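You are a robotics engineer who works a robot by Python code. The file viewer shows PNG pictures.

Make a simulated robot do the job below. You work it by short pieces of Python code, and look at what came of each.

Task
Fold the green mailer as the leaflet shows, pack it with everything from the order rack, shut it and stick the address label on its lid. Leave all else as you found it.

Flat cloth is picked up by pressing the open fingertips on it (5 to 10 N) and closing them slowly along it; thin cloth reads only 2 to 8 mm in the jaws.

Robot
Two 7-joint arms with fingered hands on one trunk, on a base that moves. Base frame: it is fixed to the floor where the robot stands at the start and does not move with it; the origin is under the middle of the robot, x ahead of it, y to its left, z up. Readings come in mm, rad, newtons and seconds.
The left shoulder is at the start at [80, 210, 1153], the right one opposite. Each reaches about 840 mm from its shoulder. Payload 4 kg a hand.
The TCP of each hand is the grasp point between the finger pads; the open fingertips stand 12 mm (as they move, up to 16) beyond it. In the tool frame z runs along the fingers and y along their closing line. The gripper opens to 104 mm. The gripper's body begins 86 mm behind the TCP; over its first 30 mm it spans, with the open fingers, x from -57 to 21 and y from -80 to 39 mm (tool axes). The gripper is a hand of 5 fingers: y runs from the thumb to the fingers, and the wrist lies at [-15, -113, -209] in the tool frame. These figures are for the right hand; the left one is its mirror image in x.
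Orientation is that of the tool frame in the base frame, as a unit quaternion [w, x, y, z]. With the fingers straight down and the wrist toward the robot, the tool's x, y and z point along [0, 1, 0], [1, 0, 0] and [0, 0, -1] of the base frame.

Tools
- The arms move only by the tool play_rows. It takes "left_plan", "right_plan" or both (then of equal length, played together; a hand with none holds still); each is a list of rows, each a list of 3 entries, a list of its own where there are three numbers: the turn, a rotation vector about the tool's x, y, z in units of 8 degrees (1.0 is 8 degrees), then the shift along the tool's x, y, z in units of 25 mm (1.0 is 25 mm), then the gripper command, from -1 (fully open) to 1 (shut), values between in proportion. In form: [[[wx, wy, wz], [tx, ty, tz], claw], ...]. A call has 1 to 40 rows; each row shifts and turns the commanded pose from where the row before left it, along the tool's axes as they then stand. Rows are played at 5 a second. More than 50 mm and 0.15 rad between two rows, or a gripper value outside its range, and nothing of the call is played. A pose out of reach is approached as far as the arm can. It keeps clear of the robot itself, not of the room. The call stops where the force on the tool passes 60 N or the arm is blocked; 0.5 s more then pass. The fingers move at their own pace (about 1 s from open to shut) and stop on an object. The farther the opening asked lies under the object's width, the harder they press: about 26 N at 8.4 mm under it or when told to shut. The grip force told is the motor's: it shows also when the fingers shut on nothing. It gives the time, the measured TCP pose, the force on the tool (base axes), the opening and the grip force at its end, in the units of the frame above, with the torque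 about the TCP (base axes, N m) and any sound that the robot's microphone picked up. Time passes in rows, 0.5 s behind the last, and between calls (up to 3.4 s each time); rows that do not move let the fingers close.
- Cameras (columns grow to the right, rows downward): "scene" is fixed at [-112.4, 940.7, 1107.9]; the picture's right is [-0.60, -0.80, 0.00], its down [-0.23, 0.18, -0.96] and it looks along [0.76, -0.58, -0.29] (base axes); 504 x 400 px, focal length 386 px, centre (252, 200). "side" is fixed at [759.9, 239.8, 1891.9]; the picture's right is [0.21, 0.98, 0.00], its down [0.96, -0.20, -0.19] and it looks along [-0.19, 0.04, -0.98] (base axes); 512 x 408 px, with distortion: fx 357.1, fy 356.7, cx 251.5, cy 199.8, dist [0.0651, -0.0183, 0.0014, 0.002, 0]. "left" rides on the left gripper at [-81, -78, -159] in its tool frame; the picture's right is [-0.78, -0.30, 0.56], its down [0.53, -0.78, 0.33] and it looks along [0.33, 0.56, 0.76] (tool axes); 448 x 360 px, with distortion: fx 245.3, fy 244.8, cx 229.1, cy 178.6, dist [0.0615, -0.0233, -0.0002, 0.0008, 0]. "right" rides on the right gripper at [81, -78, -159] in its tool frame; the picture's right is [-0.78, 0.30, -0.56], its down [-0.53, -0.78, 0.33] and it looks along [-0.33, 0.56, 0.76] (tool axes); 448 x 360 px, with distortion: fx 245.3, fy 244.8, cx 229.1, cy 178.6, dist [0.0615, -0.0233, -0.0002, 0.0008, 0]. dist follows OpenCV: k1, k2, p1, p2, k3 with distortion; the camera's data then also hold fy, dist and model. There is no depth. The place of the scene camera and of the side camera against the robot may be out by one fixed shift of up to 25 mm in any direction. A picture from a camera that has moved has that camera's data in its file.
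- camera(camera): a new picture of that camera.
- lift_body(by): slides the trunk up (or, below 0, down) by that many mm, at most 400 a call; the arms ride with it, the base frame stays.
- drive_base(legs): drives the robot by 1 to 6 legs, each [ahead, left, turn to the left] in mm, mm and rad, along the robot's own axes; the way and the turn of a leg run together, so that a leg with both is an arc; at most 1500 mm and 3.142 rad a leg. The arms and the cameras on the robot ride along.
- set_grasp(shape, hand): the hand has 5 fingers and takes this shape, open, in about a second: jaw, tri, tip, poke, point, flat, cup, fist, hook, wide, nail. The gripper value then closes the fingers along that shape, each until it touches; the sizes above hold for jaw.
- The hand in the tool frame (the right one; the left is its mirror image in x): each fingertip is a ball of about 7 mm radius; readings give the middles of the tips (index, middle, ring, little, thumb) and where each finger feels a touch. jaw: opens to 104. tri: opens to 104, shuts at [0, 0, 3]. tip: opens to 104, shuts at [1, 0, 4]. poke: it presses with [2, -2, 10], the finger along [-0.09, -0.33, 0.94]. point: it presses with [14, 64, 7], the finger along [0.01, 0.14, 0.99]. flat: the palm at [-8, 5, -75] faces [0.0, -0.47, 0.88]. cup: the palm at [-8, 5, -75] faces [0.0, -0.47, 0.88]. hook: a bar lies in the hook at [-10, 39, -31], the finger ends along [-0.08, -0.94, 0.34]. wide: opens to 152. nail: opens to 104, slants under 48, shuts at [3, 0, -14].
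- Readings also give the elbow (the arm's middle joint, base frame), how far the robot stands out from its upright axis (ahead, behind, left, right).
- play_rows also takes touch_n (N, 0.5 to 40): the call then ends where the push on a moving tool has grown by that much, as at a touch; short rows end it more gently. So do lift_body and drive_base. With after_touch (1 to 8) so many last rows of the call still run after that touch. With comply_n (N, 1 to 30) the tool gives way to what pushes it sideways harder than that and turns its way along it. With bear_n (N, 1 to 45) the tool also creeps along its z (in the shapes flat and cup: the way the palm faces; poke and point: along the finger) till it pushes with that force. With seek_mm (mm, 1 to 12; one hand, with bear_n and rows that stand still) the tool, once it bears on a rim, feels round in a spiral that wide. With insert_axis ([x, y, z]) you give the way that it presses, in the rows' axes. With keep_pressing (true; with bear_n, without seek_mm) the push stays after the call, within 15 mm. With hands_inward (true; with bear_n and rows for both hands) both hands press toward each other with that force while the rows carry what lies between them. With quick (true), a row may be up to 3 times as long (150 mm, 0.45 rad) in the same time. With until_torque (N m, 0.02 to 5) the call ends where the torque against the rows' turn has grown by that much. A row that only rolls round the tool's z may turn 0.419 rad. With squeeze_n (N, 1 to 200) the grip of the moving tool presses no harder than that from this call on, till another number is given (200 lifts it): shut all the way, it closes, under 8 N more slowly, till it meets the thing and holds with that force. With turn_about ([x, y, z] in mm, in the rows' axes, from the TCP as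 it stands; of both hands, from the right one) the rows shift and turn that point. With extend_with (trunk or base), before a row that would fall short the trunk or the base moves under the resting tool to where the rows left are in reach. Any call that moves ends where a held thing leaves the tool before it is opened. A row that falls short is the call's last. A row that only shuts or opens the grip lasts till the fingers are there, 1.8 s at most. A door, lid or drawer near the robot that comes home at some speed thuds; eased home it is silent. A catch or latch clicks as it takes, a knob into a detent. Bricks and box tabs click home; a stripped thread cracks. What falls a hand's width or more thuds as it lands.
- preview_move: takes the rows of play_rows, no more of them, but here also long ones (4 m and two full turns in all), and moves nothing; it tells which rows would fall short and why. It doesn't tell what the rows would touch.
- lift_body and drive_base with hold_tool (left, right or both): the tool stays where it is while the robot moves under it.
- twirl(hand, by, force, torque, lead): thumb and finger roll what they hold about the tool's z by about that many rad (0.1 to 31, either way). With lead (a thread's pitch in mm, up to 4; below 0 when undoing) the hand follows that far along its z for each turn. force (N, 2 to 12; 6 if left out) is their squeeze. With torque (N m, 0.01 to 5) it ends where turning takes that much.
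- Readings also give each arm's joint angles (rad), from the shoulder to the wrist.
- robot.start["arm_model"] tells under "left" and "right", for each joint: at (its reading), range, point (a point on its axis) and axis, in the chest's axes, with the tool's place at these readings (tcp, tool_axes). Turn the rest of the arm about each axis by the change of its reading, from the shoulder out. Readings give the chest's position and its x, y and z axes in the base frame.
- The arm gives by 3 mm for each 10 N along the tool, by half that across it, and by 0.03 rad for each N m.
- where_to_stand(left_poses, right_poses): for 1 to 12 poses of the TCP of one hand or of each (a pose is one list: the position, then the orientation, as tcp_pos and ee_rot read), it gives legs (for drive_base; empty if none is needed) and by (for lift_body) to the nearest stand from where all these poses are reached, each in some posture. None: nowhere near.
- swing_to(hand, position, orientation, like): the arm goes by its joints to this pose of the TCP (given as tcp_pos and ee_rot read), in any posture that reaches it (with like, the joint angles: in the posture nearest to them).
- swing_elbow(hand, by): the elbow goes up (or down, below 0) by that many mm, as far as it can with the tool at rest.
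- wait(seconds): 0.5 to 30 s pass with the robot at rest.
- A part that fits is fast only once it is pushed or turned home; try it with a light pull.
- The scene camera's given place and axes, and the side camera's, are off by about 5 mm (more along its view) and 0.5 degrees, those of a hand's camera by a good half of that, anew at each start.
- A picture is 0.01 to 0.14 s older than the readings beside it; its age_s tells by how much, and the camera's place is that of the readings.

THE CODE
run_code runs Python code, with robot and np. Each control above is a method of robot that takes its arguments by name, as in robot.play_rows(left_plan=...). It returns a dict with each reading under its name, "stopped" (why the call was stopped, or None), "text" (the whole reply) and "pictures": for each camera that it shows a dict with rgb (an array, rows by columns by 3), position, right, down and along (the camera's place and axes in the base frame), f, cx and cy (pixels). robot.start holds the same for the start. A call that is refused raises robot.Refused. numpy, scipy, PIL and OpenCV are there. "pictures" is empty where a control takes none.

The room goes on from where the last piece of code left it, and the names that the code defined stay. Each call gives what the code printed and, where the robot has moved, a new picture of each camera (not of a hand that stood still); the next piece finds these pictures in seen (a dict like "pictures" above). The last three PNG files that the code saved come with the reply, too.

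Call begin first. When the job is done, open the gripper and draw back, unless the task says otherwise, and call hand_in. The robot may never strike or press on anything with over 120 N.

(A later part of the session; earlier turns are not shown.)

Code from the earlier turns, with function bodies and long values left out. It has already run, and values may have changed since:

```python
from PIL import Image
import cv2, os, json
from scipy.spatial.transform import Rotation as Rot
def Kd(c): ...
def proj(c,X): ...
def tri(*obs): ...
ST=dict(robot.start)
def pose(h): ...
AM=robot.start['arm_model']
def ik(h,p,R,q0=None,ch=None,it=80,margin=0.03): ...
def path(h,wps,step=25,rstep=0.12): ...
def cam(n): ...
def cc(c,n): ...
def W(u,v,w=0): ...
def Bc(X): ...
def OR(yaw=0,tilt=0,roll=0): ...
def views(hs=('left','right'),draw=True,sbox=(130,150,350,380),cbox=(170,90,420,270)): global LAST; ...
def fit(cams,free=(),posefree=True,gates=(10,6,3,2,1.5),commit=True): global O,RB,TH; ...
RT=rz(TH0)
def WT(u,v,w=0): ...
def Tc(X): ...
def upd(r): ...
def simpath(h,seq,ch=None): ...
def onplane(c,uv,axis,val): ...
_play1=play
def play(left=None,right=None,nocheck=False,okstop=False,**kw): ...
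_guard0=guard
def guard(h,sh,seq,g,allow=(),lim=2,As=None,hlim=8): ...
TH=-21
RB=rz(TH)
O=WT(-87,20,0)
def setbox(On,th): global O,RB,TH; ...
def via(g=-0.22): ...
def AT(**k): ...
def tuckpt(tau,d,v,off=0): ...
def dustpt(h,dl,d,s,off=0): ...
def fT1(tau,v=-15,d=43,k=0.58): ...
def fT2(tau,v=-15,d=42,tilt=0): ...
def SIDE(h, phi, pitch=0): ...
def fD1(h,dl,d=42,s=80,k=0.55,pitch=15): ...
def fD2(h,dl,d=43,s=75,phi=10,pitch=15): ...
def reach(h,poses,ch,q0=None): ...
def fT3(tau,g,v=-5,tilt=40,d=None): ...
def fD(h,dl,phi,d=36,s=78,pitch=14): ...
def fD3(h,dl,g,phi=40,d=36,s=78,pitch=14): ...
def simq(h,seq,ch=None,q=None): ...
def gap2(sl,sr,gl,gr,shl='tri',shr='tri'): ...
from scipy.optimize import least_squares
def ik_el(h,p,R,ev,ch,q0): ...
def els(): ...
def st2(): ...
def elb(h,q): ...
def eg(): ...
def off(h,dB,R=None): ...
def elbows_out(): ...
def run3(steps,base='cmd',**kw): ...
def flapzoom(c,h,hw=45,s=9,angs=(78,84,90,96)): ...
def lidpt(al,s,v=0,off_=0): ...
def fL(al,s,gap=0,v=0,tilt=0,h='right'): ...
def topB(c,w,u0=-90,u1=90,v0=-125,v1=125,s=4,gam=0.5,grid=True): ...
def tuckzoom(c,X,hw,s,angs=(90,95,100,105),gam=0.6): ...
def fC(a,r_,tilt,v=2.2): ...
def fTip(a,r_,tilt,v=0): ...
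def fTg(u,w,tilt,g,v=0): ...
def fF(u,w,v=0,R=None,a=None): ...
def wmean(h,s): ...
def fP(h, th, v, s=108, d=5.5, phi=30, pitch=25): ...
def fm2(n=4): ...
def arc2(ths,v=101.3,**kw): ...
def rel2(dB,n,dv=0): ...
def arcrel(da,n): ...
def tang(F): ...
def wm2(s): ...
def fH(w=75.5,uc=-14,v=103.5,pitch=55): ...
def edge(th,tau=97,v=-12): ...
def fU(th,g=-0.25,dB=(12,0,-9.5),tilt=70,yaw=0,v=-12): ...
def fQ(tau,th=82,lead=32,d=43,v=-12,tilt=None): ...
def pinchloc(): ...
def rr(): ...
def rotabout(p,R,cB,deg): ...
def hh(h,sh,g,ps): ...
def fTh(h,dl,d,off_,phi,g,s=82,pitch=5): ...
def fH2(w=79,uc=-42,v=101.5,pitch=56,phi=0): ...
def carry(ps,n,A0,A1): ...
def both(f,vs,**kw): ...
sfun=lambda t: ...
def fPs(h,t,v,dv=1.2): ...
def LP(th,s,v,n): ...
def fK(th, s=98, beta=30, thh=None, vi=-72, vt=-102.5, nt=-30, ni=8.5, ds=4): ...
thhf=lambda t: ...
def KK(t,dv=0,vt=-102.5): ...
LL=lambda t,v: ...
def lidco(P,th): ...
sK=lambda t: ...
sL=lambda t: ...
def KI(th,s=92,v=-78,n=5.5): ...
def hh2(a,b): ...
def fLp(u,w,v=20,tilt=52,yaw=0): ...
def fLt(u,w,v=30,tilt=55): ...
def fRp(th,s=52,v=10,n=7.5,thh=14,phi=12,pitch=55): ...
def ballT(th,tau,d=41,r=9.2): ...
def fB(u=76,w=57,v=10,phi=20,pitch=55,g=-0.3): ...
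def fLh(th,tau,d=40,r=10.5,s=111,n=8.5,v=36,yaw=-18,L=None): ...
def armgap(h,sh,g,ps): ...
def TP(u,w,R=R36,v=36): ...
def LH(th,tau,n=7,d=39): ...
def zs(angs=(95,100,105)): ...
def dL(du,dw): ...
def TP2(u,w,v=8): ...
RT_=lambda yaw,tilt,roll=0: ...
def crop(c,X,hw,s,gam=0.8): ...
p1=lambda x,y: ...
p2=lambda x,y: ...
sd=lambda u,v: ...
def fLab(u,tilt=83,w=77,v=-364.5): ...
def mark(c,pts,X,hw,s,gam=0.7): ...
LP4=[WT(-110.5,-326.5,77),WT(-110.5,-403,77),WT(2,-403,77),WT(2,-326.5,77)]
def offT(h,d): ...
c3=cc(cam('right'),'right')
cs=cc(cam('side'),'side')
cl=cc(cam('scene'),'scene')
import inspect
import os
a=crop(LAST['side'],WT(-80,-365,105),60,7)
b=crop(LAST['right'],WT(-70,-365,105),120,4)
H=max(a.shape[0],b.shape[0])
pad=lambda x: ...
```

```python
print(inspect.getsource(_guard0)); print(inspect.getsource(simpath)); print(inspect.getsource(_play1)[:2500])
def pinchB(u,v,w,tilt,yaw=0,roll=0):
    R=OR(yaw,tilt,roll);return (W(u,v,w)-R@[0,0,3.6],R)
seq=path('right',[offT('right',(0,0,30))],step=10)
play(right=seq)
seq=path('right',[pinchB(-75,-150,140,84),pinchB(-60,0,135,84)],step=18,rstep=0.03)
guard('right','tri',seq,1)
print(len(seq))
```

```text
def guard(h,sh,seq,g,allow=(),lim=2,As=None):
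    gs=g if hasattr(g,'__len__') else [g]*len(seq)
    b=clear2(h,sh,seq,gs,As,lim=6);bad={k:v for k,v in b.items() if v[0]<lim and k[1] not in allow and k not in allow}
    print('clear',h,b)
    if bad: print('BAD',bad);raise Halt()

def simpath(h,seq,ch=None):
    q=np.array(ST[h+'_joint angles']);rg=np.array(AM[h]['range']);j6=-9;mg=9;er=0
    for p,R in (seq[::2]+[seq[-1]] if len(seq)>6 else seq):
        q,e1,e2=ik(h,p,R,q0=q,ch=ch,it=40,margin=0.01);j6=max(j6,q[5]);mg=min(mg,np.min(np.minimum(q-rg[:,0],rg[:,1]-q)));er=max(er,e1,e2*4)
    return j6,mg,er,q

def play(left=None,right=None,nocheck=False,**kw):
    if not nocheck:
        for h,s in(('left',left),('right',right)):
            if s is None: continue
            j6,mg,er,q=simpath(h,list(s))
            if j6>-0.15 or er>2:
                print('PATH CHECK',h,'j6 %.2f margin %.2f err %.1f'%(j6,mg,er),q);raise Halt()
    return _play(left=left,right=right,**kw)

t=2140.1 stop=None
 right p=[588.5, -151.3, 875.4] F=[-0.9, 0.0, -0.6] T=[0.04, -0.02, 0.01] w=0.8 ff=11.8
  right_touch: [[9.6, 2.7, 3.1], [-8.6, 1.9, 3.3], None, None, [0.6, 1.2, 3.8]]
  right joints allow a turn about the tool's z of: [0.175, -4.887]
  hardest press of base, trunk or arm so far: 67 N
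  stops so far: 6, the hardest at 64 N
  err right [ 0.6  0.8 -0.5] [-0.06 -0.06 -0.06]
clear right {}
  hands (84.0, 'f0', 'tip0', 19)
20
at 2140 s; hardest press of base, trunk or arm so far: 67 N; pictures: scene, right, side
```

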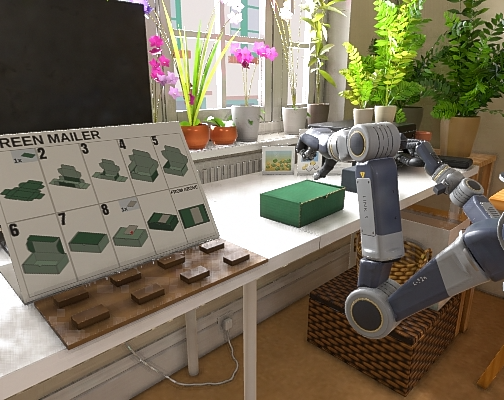

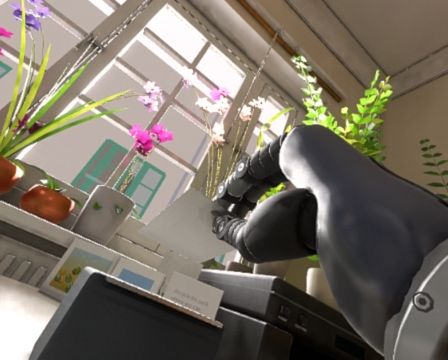

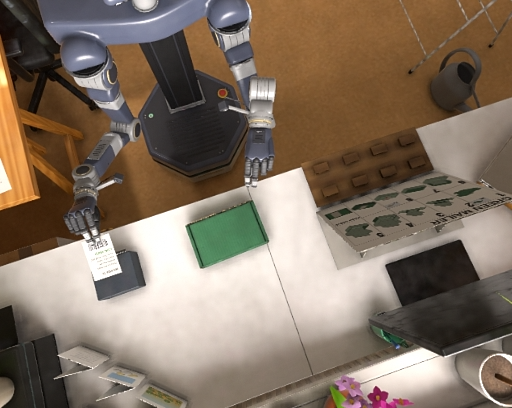

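```python
views(('left',),draw=True)
fit([LAST['side'],LAST['scene'],LAST['left']],gates=(3,2,1.5),commit=False)
for n in ('side','scene','left'): fit([LAST[n]],gates=(3,2,1.5),commit=False)
c=LAST['scene']
im=Image.fromarray(c['rgb']).crop((105,180,215,260)).resize((1100,800),Image.BICUBIC)
t=topB(LAST['side'],66,s=4)
Image.fromarray(np.hstack([np.array(im)[:720],t])).save('b.png')
```

```text
fit [636.3  202.83   9.26] {} rms 0.52 [305, 272, 500]
fit [637.11 202.6    9.09] {} rms 0.62 [305]
fit [633.21 205.91   9.03] {} rms 0.47 [270]
fit [636.49 202.69   9.4 ] {} rms 0.52 [510]
at 2140 s; hardest press of base, trunk or arm so far: 67 N; pictures: a.png
```

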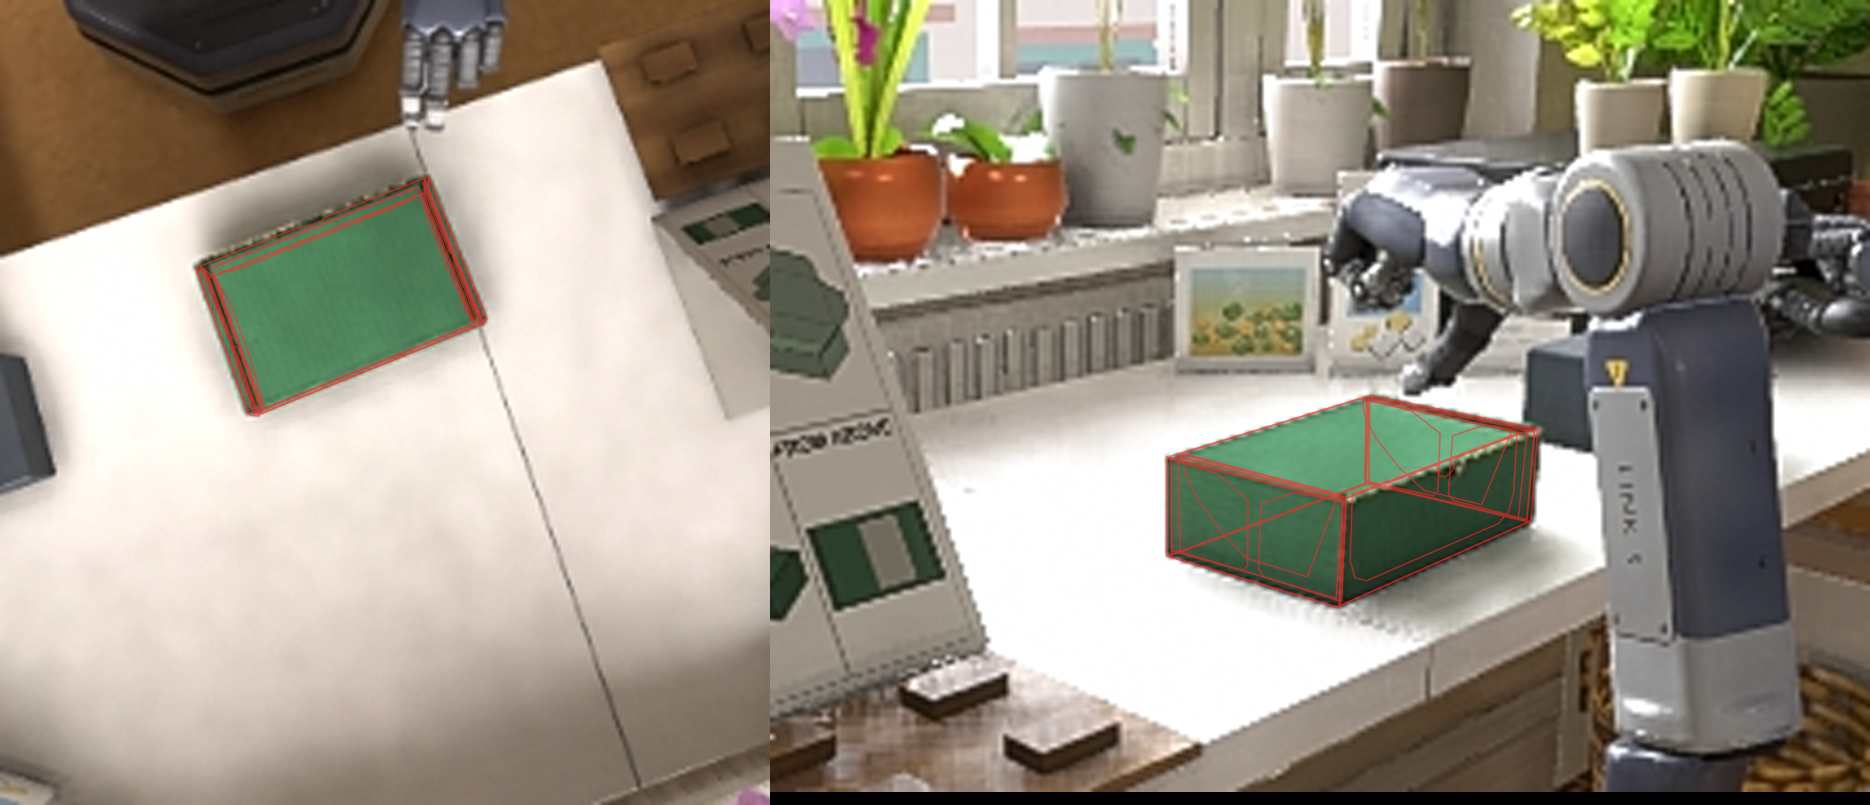

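View /workdir/runs/start0/b.png

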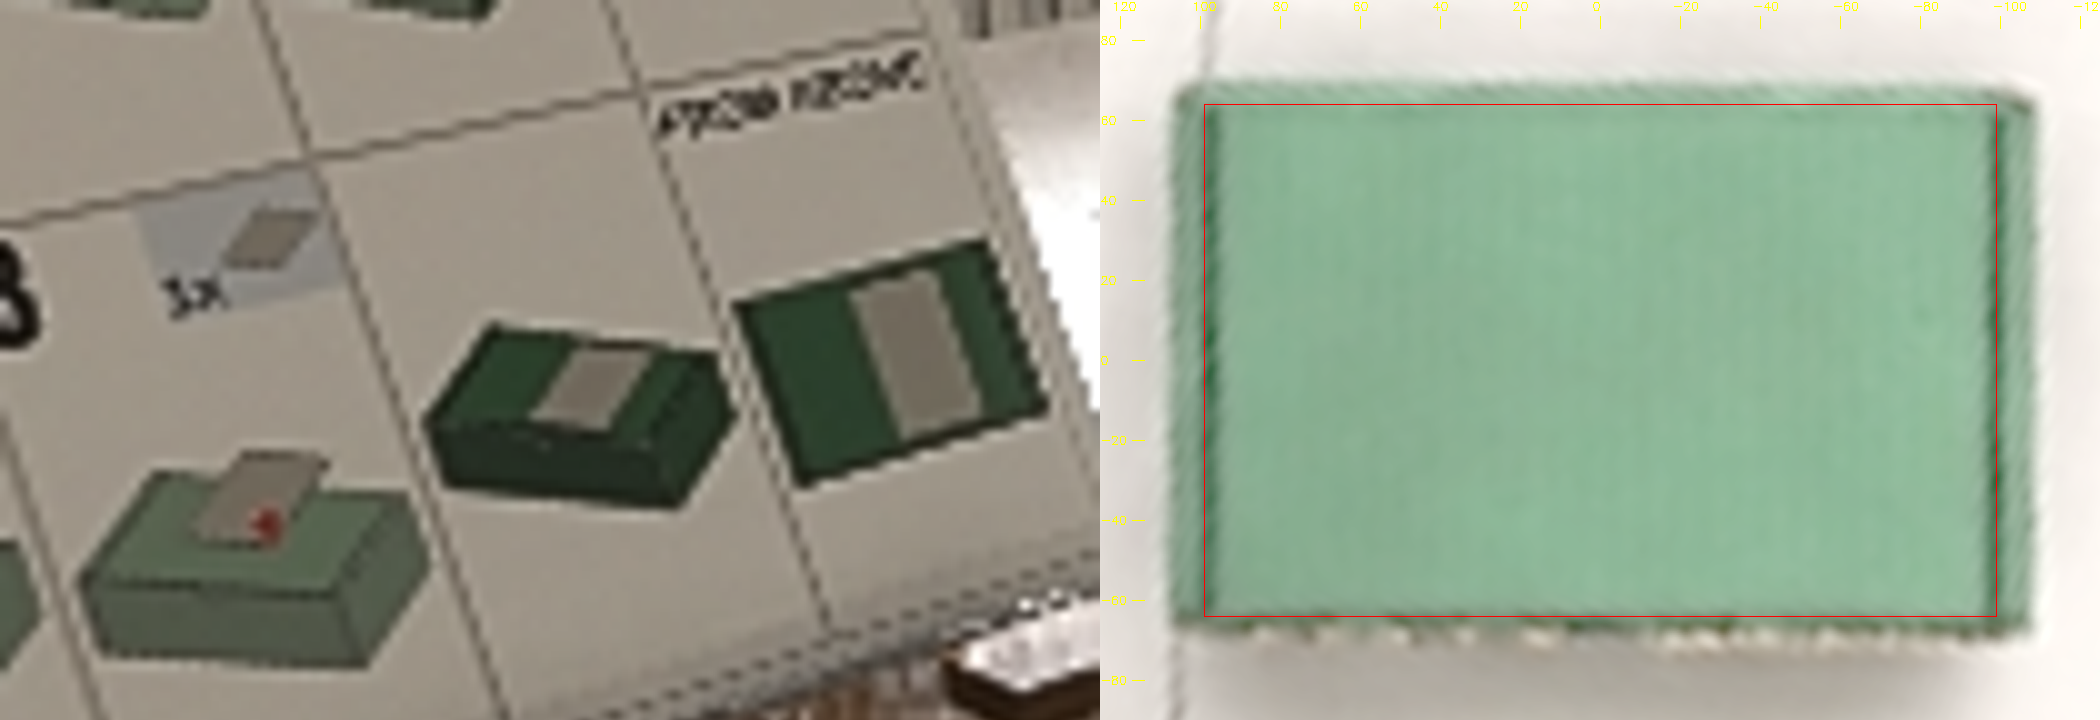

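```python
setbox((636.5,202.8,734.4),9.25)
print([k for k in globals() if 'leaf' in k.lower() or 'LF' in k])
c=LAST['scene']
src=np.float32([[732,302],[985,240],[1048,410],[803,488]])/10+[105-0.5,180-0.5]
dst=np.float32([[100,100],[100+212*3,100],[100+212*3,100+138*3],[100,100+138*3]])
Hm=cv2.getPerspectiveTransform(src.astype(np.float32),dst)
a=cv2.warpPerspective(c['rgb'],Hm,(840,620),flags=cv2.INTER_CUBIC)
b=np.array(Image.fromarray(LAST['left']['rgb']).crop((90,280,200,360)).resize((852,620),Image.BICUBIC))
Image.fromarray(np.hstack([a,b])).save('a.png')
# where is that picture in space?
X,e=tri((c,src.mean(0)),(LAST['left'],(146,331)));print(X,Tc(X),Bc(X),e)
```

```text
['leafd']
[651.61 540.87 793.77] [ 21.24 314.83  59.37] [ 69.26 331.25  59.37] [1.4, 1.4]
at 2140 s; hardest press of base, trunk or arm so far: 67 N; pictures: a.png
```

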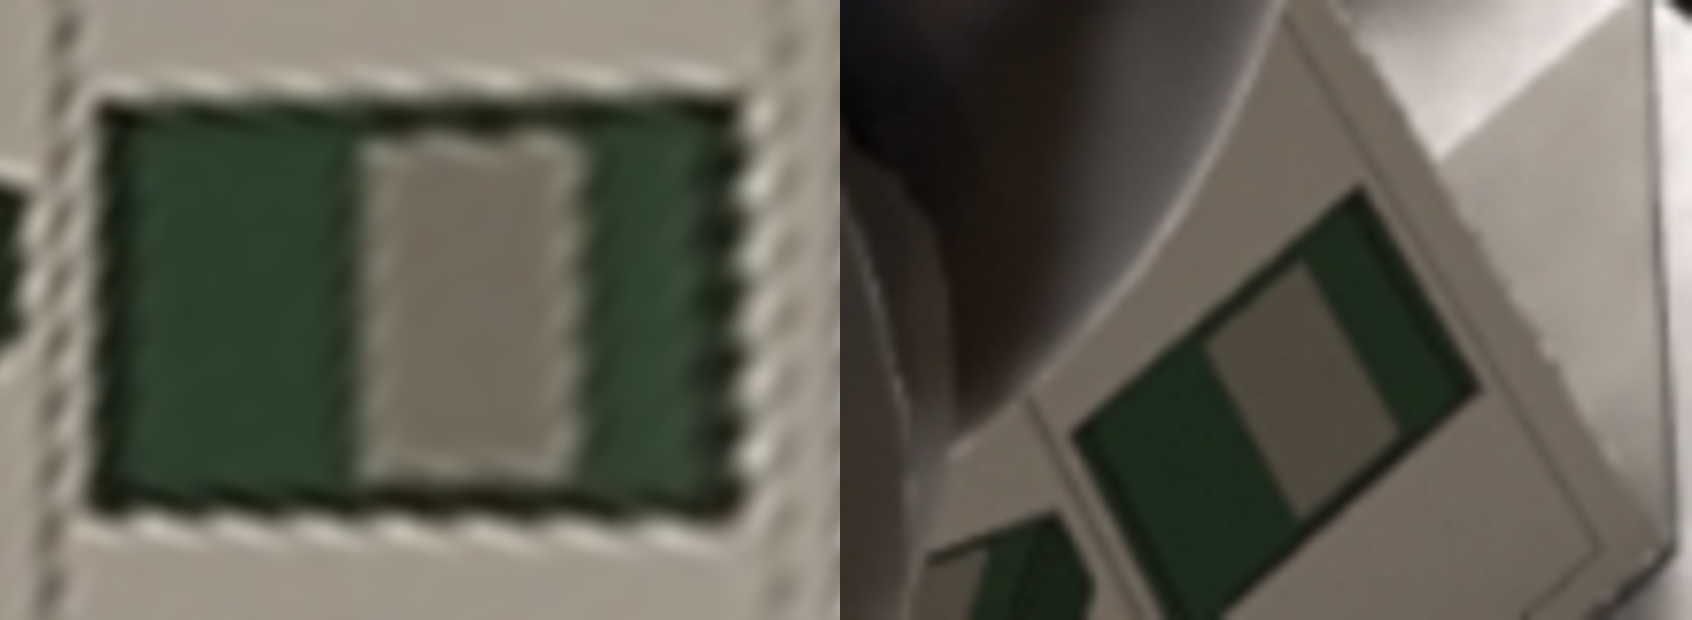

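```python
c=LAST['left'];K,d=Kd(c)
px=lambda q:np.array([(q[0]-840)/7.745+90-0.5,q[1]/7.75+280-0.5])
und=lambda Q:cv2.undistortPoints(np.array([px(q) for q in Q]).reshape(-1,1,2),K,d).reshape(-1,2)
Hm=cv2.getPerspectiveTransform(und([(1202,345),(1303,260),(1398,432),(1298,520)]).astype(np.float32),np.float32([[-38,57],[38,57],[38,-57],[-38,-57]]))
print(cv2.perspectiveTransform(und([(1072,437),(1362,185),(1481,388)]).reshape(-1,1,2),Hm).reshape(-1,2))
eg()
print(ST['left_joint angles'])
```

```text
[[-127.81   64.67]
 [  91.03   68.69]
 [  94.36  -69.99]]
elbows [[292.0, 235.0, -210.0], [130.0, -234.0, -296.0]] j6 -1.569 -0.438
 elbow gap 504.0
[0.108, 0.869, -0.086, 2.058, 0.445, -1.569, -0.031]
at 2140 s; hardest press of base, trunk or arm so far: 67 N; pictures: none, as the robot has not moved
```

```python
seq=path('right',[pinchB(-75,-170,140,84),pinchB(-48,-17.5,130,84)],step=15,rstep=0.03)
guard('right','tri',seq,1)
print(armgap('right','tri',1,seq[-1]), simpath('right',seq))
play(right=seq)
eg();st2()
views(('left','right'),draw=False,sbox=(150,150,320,300),cbox=(220,110,420,260))
A_=np.array(Image.open('a.png'));B_=np.array(Image.open('b.png'))
def vst(*ims):
    Wd=max(i.shape[1] for i in ims);return np.vstack([np.pad(i,((0,0),(0,Wd-i.shape[1]),(0,0))) for i in ims])
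def hst(*ims):
    Hd=max(i.shape[0] for i in ims);return np.hstack([np.pad(i,((0,Hd-i.shape[0]),(0,0),(0,0))) for i in ims])
Image.fromarray(vst(A_,B_)).save('a.png');os.remove('b.png')
```

```text
clear right {}
  hands (101.5, 'palm', 'tip0', 22)
(np.float64(135.5), 'cam') (np.float64(0.2540448064456653), np.float64(0.6283947131400867), np.float64(0.19439003062236748), array([-0.94,  0.44,  0.56,  1.66,  0.91,  0.25, -1.29]))
PATH CHECK right j6 0.25 margin 0.63 err 0.2 [-0.94  0.44  0.56  1.66  0.91  0.25 -1.29]
Traceback (most recent call last):
  File "code350", line 4, in <module>
    play(right=seq)
    ~~~~^^^^^^^^^^^
  File "code94", line 3, in play
    r=_play1(left=left,right=right,nocheck=nocheck,**kw)
  File "code49", line 26, in play
    print('PATH CHECK',h,'j6 %.2f margin %.2f err %.1f'%(j6,mg,er),q);raise Halt()
                                                                      ^^^^^^^^^^^^
Halt
at 2140 s; hardest press of base, trunk or arm so far: 67 N; pictures: none, as the robot has not moved
```

```python
print(np.array(AM['right']['range']))
def simq(h,seq,ch=None,every=3):
    q=np.array(ST[h+'_joint angles'])
    for k,(p,R) in enumerate(seq):
        q,e1,e2=ik(h,p,R,q0=q,ch=ch,it=40,margin=0.01)
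        if k%every==0 or k==len(seq)-1: print(k,Bc(p).round(0),q.round(2),round(e1,1))
for tl in (84,72,65):
    print(tl)
    seq=path('right',[pinchB(-95,-300,150,tl),pinchB(-48,-17.5,140,tl),pinchB(-48,-17.5,85,max(tl,75))],step=15,rstep=0.03)
    simq('right',seq,every=4)
```

```text
[[-1.87  1.87]
 [-1.15  2.16]
 [-2.57  2.57]
 [ 0.03  2.57]
 [-2.86  2.86]
 [-2.01  2.01]
 [-3.    3.  ]]
84
0 [-102. -328.  144.] [ 0.46  0.26  0.01  1.88  1.64 -0.41 -1.39] 0.0
4 [ -94. -272.  149.] [ 0.36  0.24 -0.07  1.93  1.48 -0.28 -1.28] 0.0
8 [ -84. -215.  147.] [ 0.17  0.22 -0.08  1.94  1.17 -0.11 -1.08] 0.1
12 [ -75. -159.  145.] [-0.45  0.25  0.41  1.91  0.74 -0.05 -0.84] 0.1
16 [ -66. -102.  143.] [-0.88  0.36  0.72  1.85  0.6   0.01 -0.88] 0.0
20 [-56. -46. 141.] [-1.06  0.47  0.8   1.74  0.54  0.11 -0.96] 0.0
24 [-52. -18. 113.] [-1.07  0.45  0.75  1.63  0.52  0.25 -0.94] 0.0
26 [-52. -18.  85.] [-1.04  0.38  0.69  1.58  0.5   0.34 -0.87] 0.0
72
0 [-104. -337.  142.] [ 0.49  0.27  0.01  1.88  1.56 -0.43 -1.3 ] 0.1
4 [-101. -316.  147.] [ 0.46  0.31 -0.01  1.96  1.09 -0.49 -0.84] 0.0
8 [ -96. -286.  151.] [ 0.37  0.34  0.01  2.02  0.77 -0.57 -0.54] 0.0
12 [ -87. -229.  149.] [ 0.15  0.31  0.01  2.05  0.41 -0.49 -0.31] 0.0
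16 [ -77. -173.  147.] [-0.12  0.32  0.08  2.03  0.   -0.45 -0.03] 0.0
20 [ -68. -116.  145.] [-0.39  0.36  0.17  1.97 -0.39 -0.44  0.24] 0.0
24 [-58. -60. 143.] [-0.63  0.43  0.26  1.88 -0.75 -0.44  0.48] 0.0
28 [-51. -18. 127.] [-0.79  0.45  0.33  1.76 -1.11 -0.41  0.77] 0.1
31 [-51. -18.  86.] [-0.83  0.36  0.39  1.69 -1.6  -0.34  1.3 ] 0.0
65
0 [-104. -338.  142.] [ 0.49  0.27  0.01  1.88  1.56 -0.43 -1.3 ] 0.1
4 [-102. -324.  145.] [ 0.48  0.31 -0.    1.95  1.11 -0.5  -0.85] 0.0
8 [-100. -310.  149.] [ 0.43  0.37  0.02  2.01  0.81 -0.66 -0.55] 0.0
12 [ -96. -286.  151.] [ 0.36  0.42  0.02  2.05  0.59 -0.78 -0.37] 0.0
16 [ -87. -229.  149.] [ 0.17  0.4  -0.01  2.08  0.3  -0.72 -0.18] 0.0
20 [ -77. -173.  147.] [-0.03  0.4  -0.02  2.07 -0.02 -0.69  0.02] 0.0
24 [ -68. -116.  145.] [-0.23  0.43 -0.02  2.01 -0.34 -0.68  0.23] 0.0
28 [-58. -60. 143.] [-0.4   0.49 -0.02  1.91 -0.61 -0.7   0.42] 0.0
32 [-51. -18. 132.] [-0.52  0.5  -0.01  1.8  -0.86 -0.65  0.63] 0.0
36 [-51. -18.  95.] [-0.56  0.37  0.05  1.72 -1.34 -0.45  1.12] 0.1
37 [-51. -18.  86.] [-0.56  0.34  0.05  1.69 -1.52 -0.43  1.3 ] 0.2
at 2140 s; hardest press of base, trunk or arm so far: 67 N; pictures: none, as the robot has not moved
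```

```python
seq=path('right',[pinchB(-100,-320,165,75),pinchB(-92,-270,168,67),pinchB(-48,-17.5,160,67),pinchB(-48,-17.5,135,72)],step=15,rstep=0.04)
guard('right','tri',seq,1)
print(armgap('right','tri',1,seq[-1]), simpath('right',seq))
play(right=seq)
eg();st2()
def vst(*ims):
    Wd=max(i.shape[1] for i in ims);return np.vstack([np.pad(i,((0,0),(0,Wd-i.shape[1]),(0,0))) for i in ims])
def hst(*ims):
    Hd=max(i.shape[0] for i in ims);return np.hstack([np.pad(i,((0,Hd-i.shape[0]),(0,0),(0,0))) for i in ims])
def look(draw=False):
    views(('left','right'),draw=draw,sbox=(150,150,320,300),cbox=(220,110,420,260))
    A_=np.array(Image.open('a.png'));B_=np.array(Image.open('b.png'))
    Image.fromarray(vst(A_,B_)).save('a.png');os.remove('b.png')
look()
```

```text
clear right {}
  hands (69.1, 'cam', 'thumbbase', 26)
(np.float64(125.4), 'cam') (np.float64(-0.4375494461279799), np.float64(0.47512656669128717), np.float64(0.242681855952107), array([-0.53,  0.46,  0.01,  1.78, -1.04, -0.54,  0.8 ]))
t=2146.6 stop=None
 right p=[585.9, 176.6, 868.4] F=[-0.2, -0.4, 0.1] T=[0.02, -0.02, 0.0] w=1.0 ff=11.8
  right_touch: [[8.9, 1.8, 3.5], [-8.7, 1.8, 2.8], None, None, [1.5, 1.0, 3.5]]
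  right joints allow a turn about the tool's z of: [3.491, -4.887]
  hardest press of base, trunk or arm so far: 67 N
  stops so far: 6, the hardest at 64 N
  err right [-2.66 -0.66 -2.11] [-0.09 -0.17  0.  ]
elbows [[296.0, 236.0, -209.0], [174.0, -151.0, -276.0]] j6 -1.573 -0.546
 elbow gap 411.0
left [-110.7  122.   171. ] [[-93.8, 103.4, 185.3], [-86.1, 120.1, 186.4], [-128.7, 130.2, 150.7]] F [ 0.7 -0.5  0.5] None
right [-54.2 -17.7 134. ] [[-48.2, -9.0, 138.8], [-49.4, -25.1, 139.7], [-53.3, -16.9, 130.5]] F [-0.3 -0.4  0.1] [[8.9, 1.8, 3.5], [-8.7, 1.8, 2.8], None, None, [1.5, 1.0, 3.5]]
at 2147 s; hardest press of base, trunk or arm so far: 67 N; pictures: scene, right, side, a.png
```

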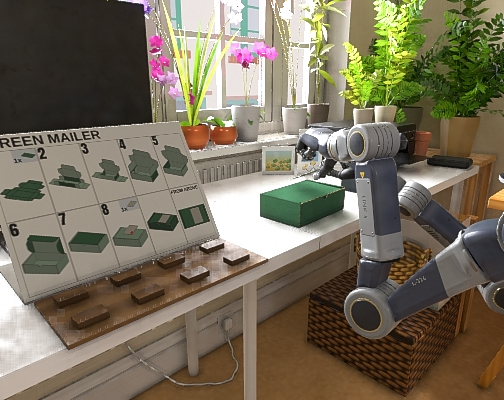

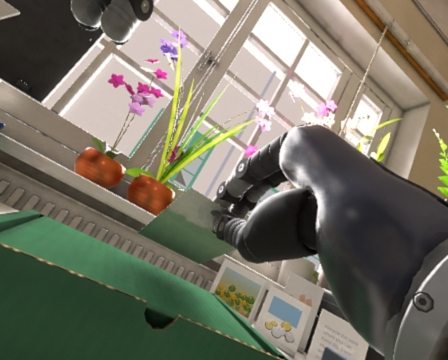

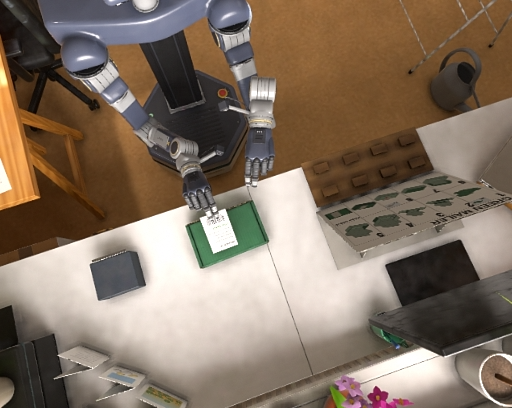

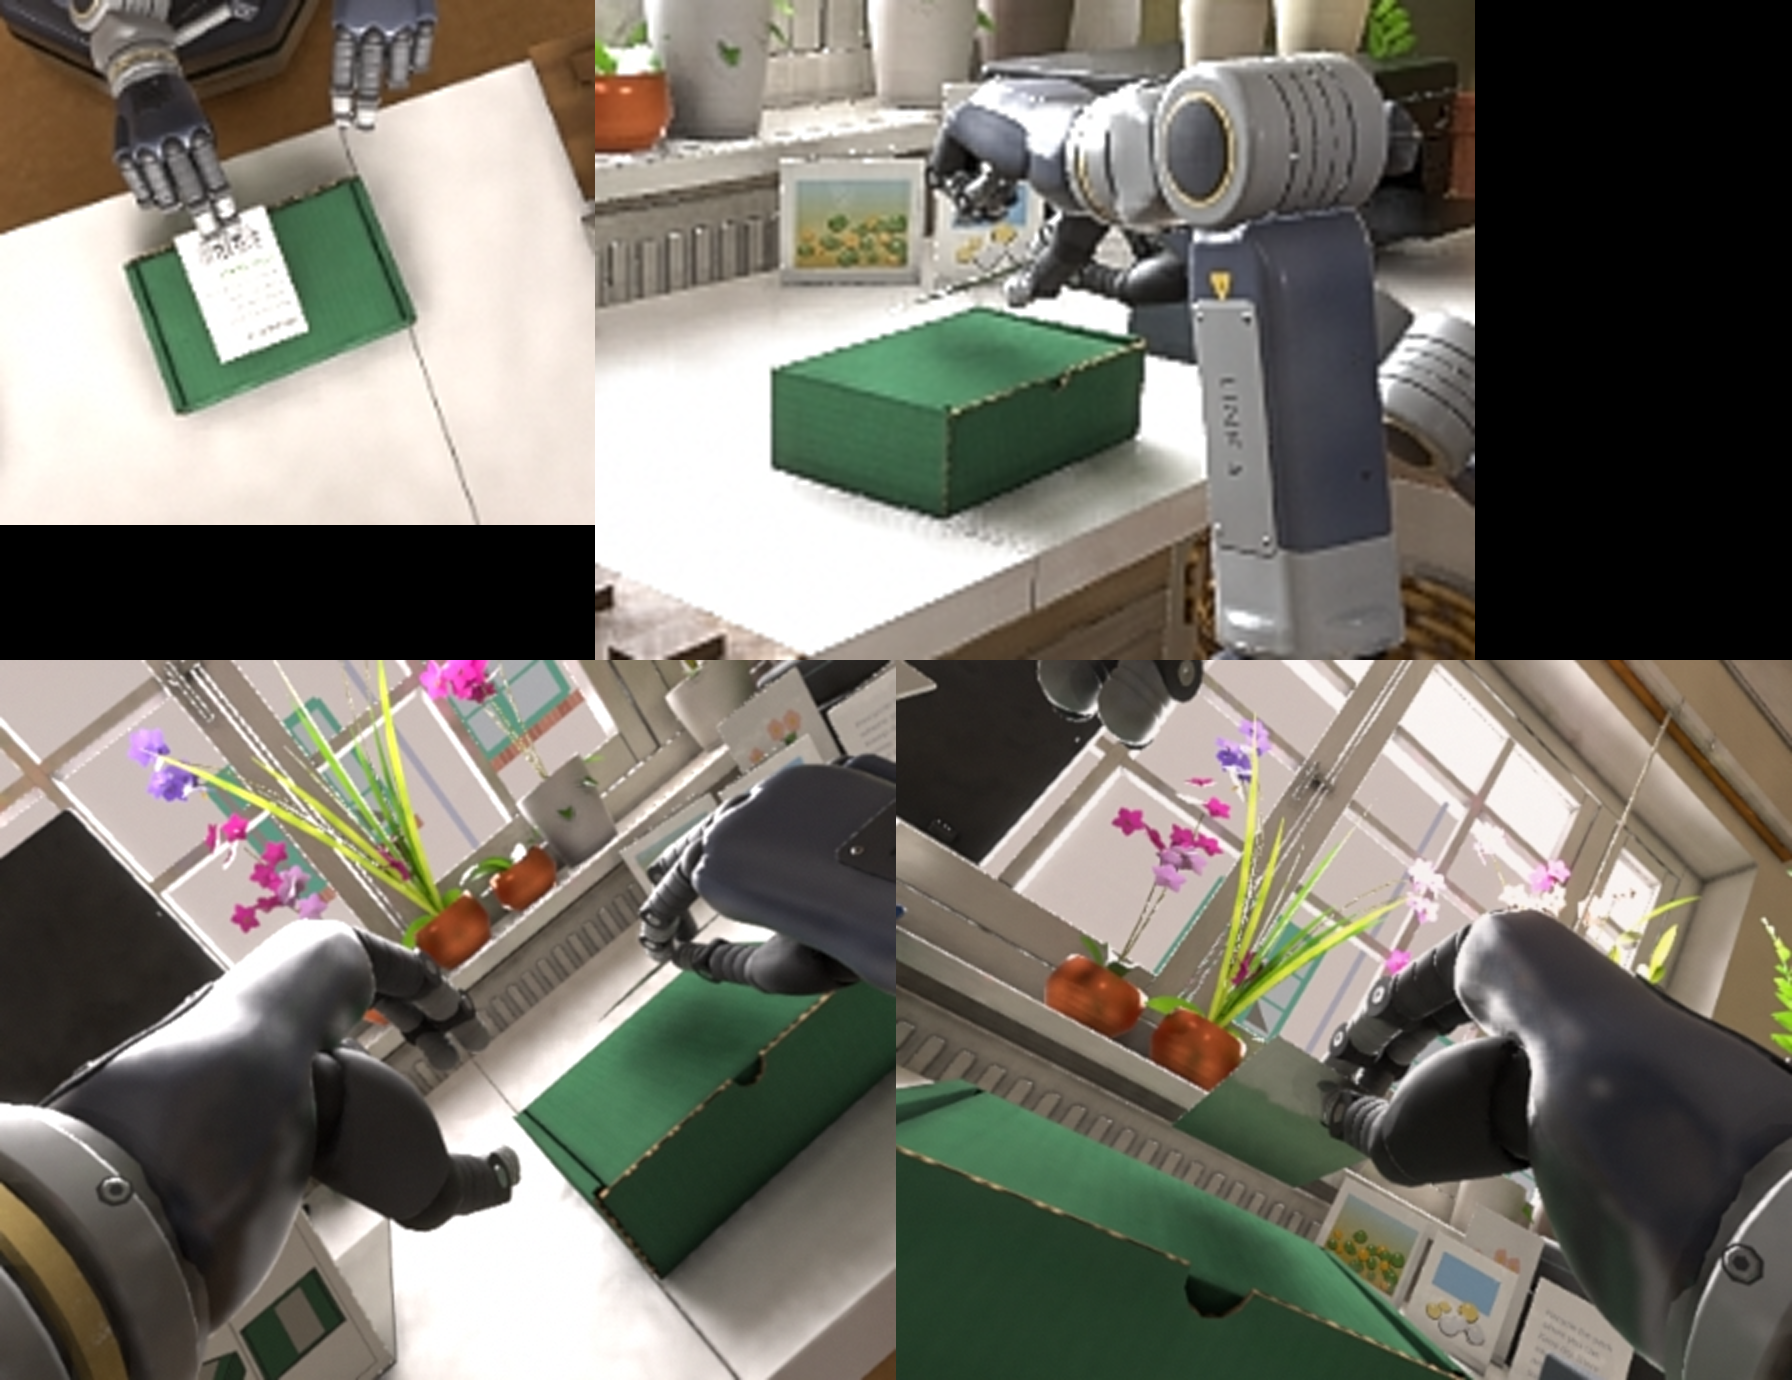

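```python
a=crop(LAST['side'],W(0,-17,120),32,14,gam=1.0)
b=crop(LAST['right'],W(0,-17,120),64,7,gam=0.7)
c_=crop(LAST['left'],W(0,-17,120),50,9,gam=1.0)
d_=crop(LAST['scene'],W(0,-17,120),32,14,gam=1.0)
Image.fromarray(vst(hst(a,b),hst(c_,d_))).save('a.png')
```

```text
crop origin 187 201 scale 14
crop origin 130 165 scale 7
crop origin 270 103 scale 9
crop origin 275 137 scale 14
at 2147 s; hardest press of base, trunk or arm so far: 67 N; pictures: a.png
```

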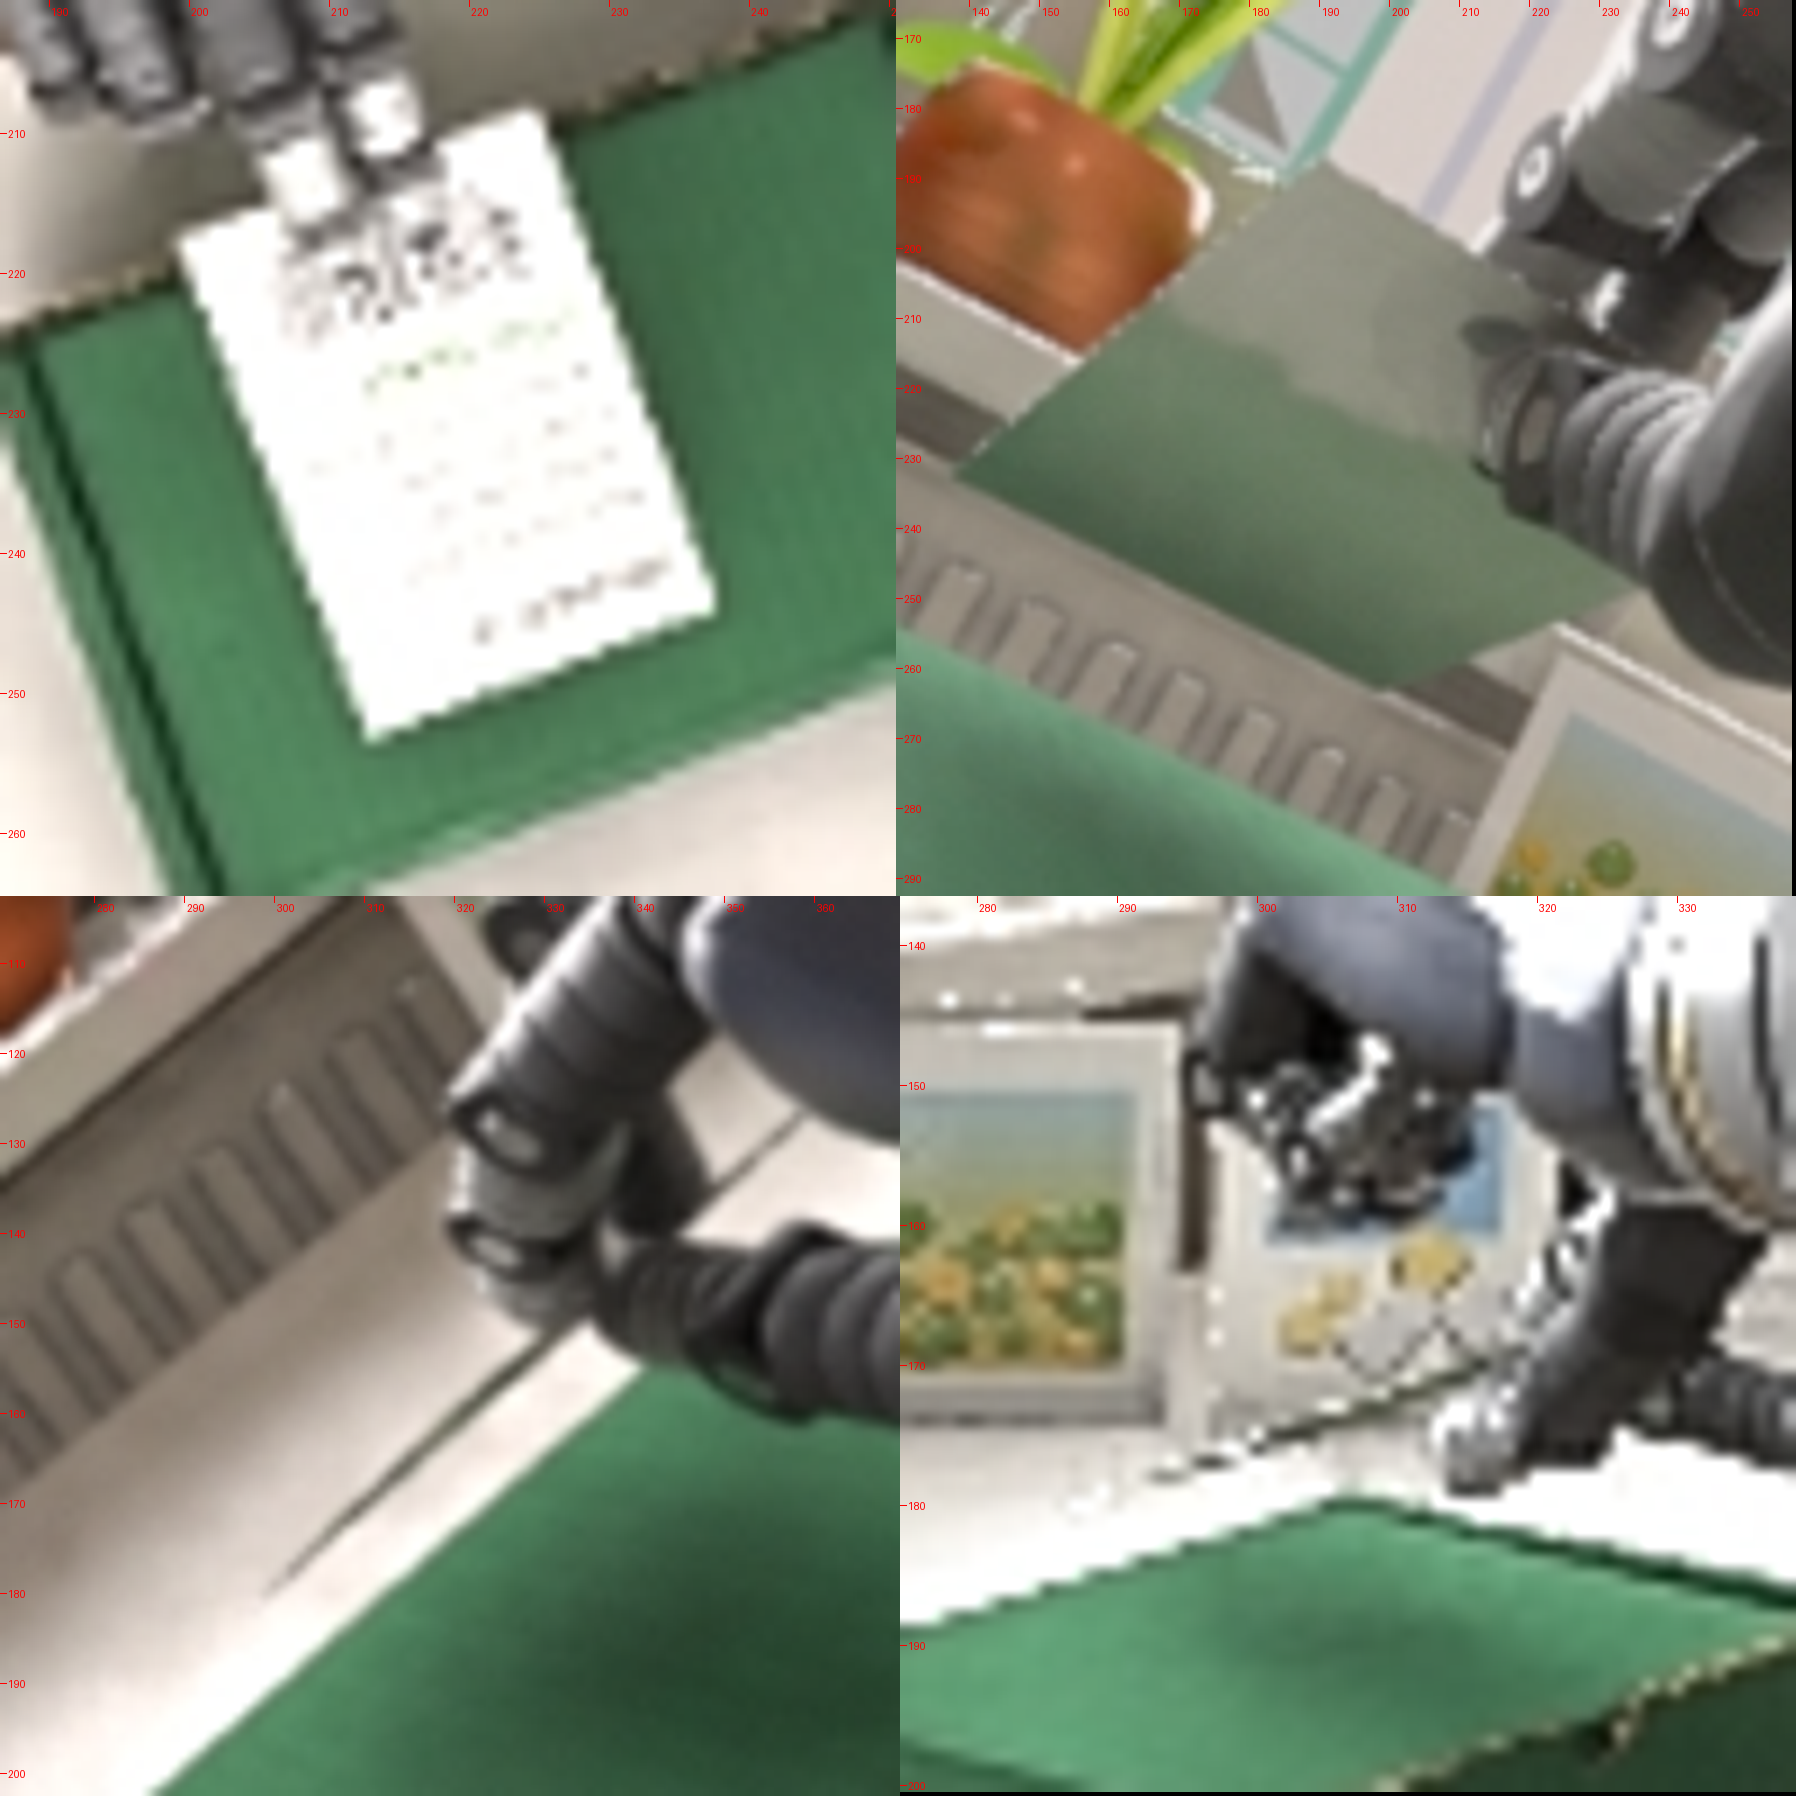

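```python
S=lambda x,y:(187+x/14-.5,201+y/14-.5)
Rr=lambda x,y:(130+(x-896)/7-.5,165+y/7-.5)
cs,cr=LAST['side'],LAST['right']
obs={'NL':(S(538,105),Rr(1322,158)),'FL':(S(720,611),Rr(950,474)),'FR':(S(368,745),Rr(1385,692))}
LC={}
p,R=pose('right')
for k,(a,b) in obs.items():
    X,e=tri((cs,a),(cr,b));LC[k]=X;print(k,Bc(X).round(1),e,'tool',(R.T@(X-p)).round(1))
print(np.linalg.norm(LC['NL']-LC['FL']),np.linalg.norm(LC['FR']-LC['FL']))
print('NR',onplane(cs,S(175,238),2,Bc(LC['NL'])[2]))
# rigid fit
def labc(x,L=113,Wd=76):
    Rl=RB@Rot.from_euler('zyx',x[3:6],degrees=True).as_matrix();c=W(*x[:3])
    return {k:c+Rl@np.array([a*L/2,b*Wd/2,0]) for k,(a,b) in dict(NL=(-1,1),FL=(1,1),FR=(1,-1),NR=(-1,-1)).items()}
def f(x):
    C=labc(x,x[6],x[7]);r=[]
    for k,(a,b) in obs.items(): r+=list(proj(cs,C[k])[0]-a)+list(proj(cr,C[k])[0]-b)
    r+=list(proj(cs,C['NR'])[0]-S(175,238));return r
s_=least_squares(f,[0,-17,120,0,15,0,113,76]);print(s_.x.round(1),s_.fun.round(1))
for k,X in labc(s_.x,*s_.x[6:]).items():print(k,Bc(X).round(1),(R.T@(X-p)).round(1))
```

```text
NL [-58.6  21.5 140.6] [0.4, 0.4] tool [39.2  5.  -6.2]
FL [44.9 19.9 92.9] [0.0, 0.0] tool [ 37.7  -8.7 106.8]
FR [ 44.4 -56.4  93.5] [0.2, 0.2] tool [-38.6  -8.4 106.3]
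113.89984575102143 76.37130809668705
NR [-59.31 -54.74 140.59]
[ -7.1 -17.5 117.   -0.5  24.7  -0.2 114.1  76.1] [-0.3  0.  -0.1 -0.   0.   0.   0.   0.   0.1 -0.1  0.   0.  -0.1  0. ]
NL [-58.6  21.1 140.6] [38.8  5.  -6.3]
FL [45.  19.9 92.9] [ 37.7  -8.6 107. ]
FR [ 44.4 -56.2  93.5] [-38.4  -8.4 106.2]
NR [-59.2 -55.  141.2] [-37.3   5.2  -7. ]
at 2147 s; hardest press of base, trunk or arm so far: 67 N; pictures: none, as the robot has not moved
```

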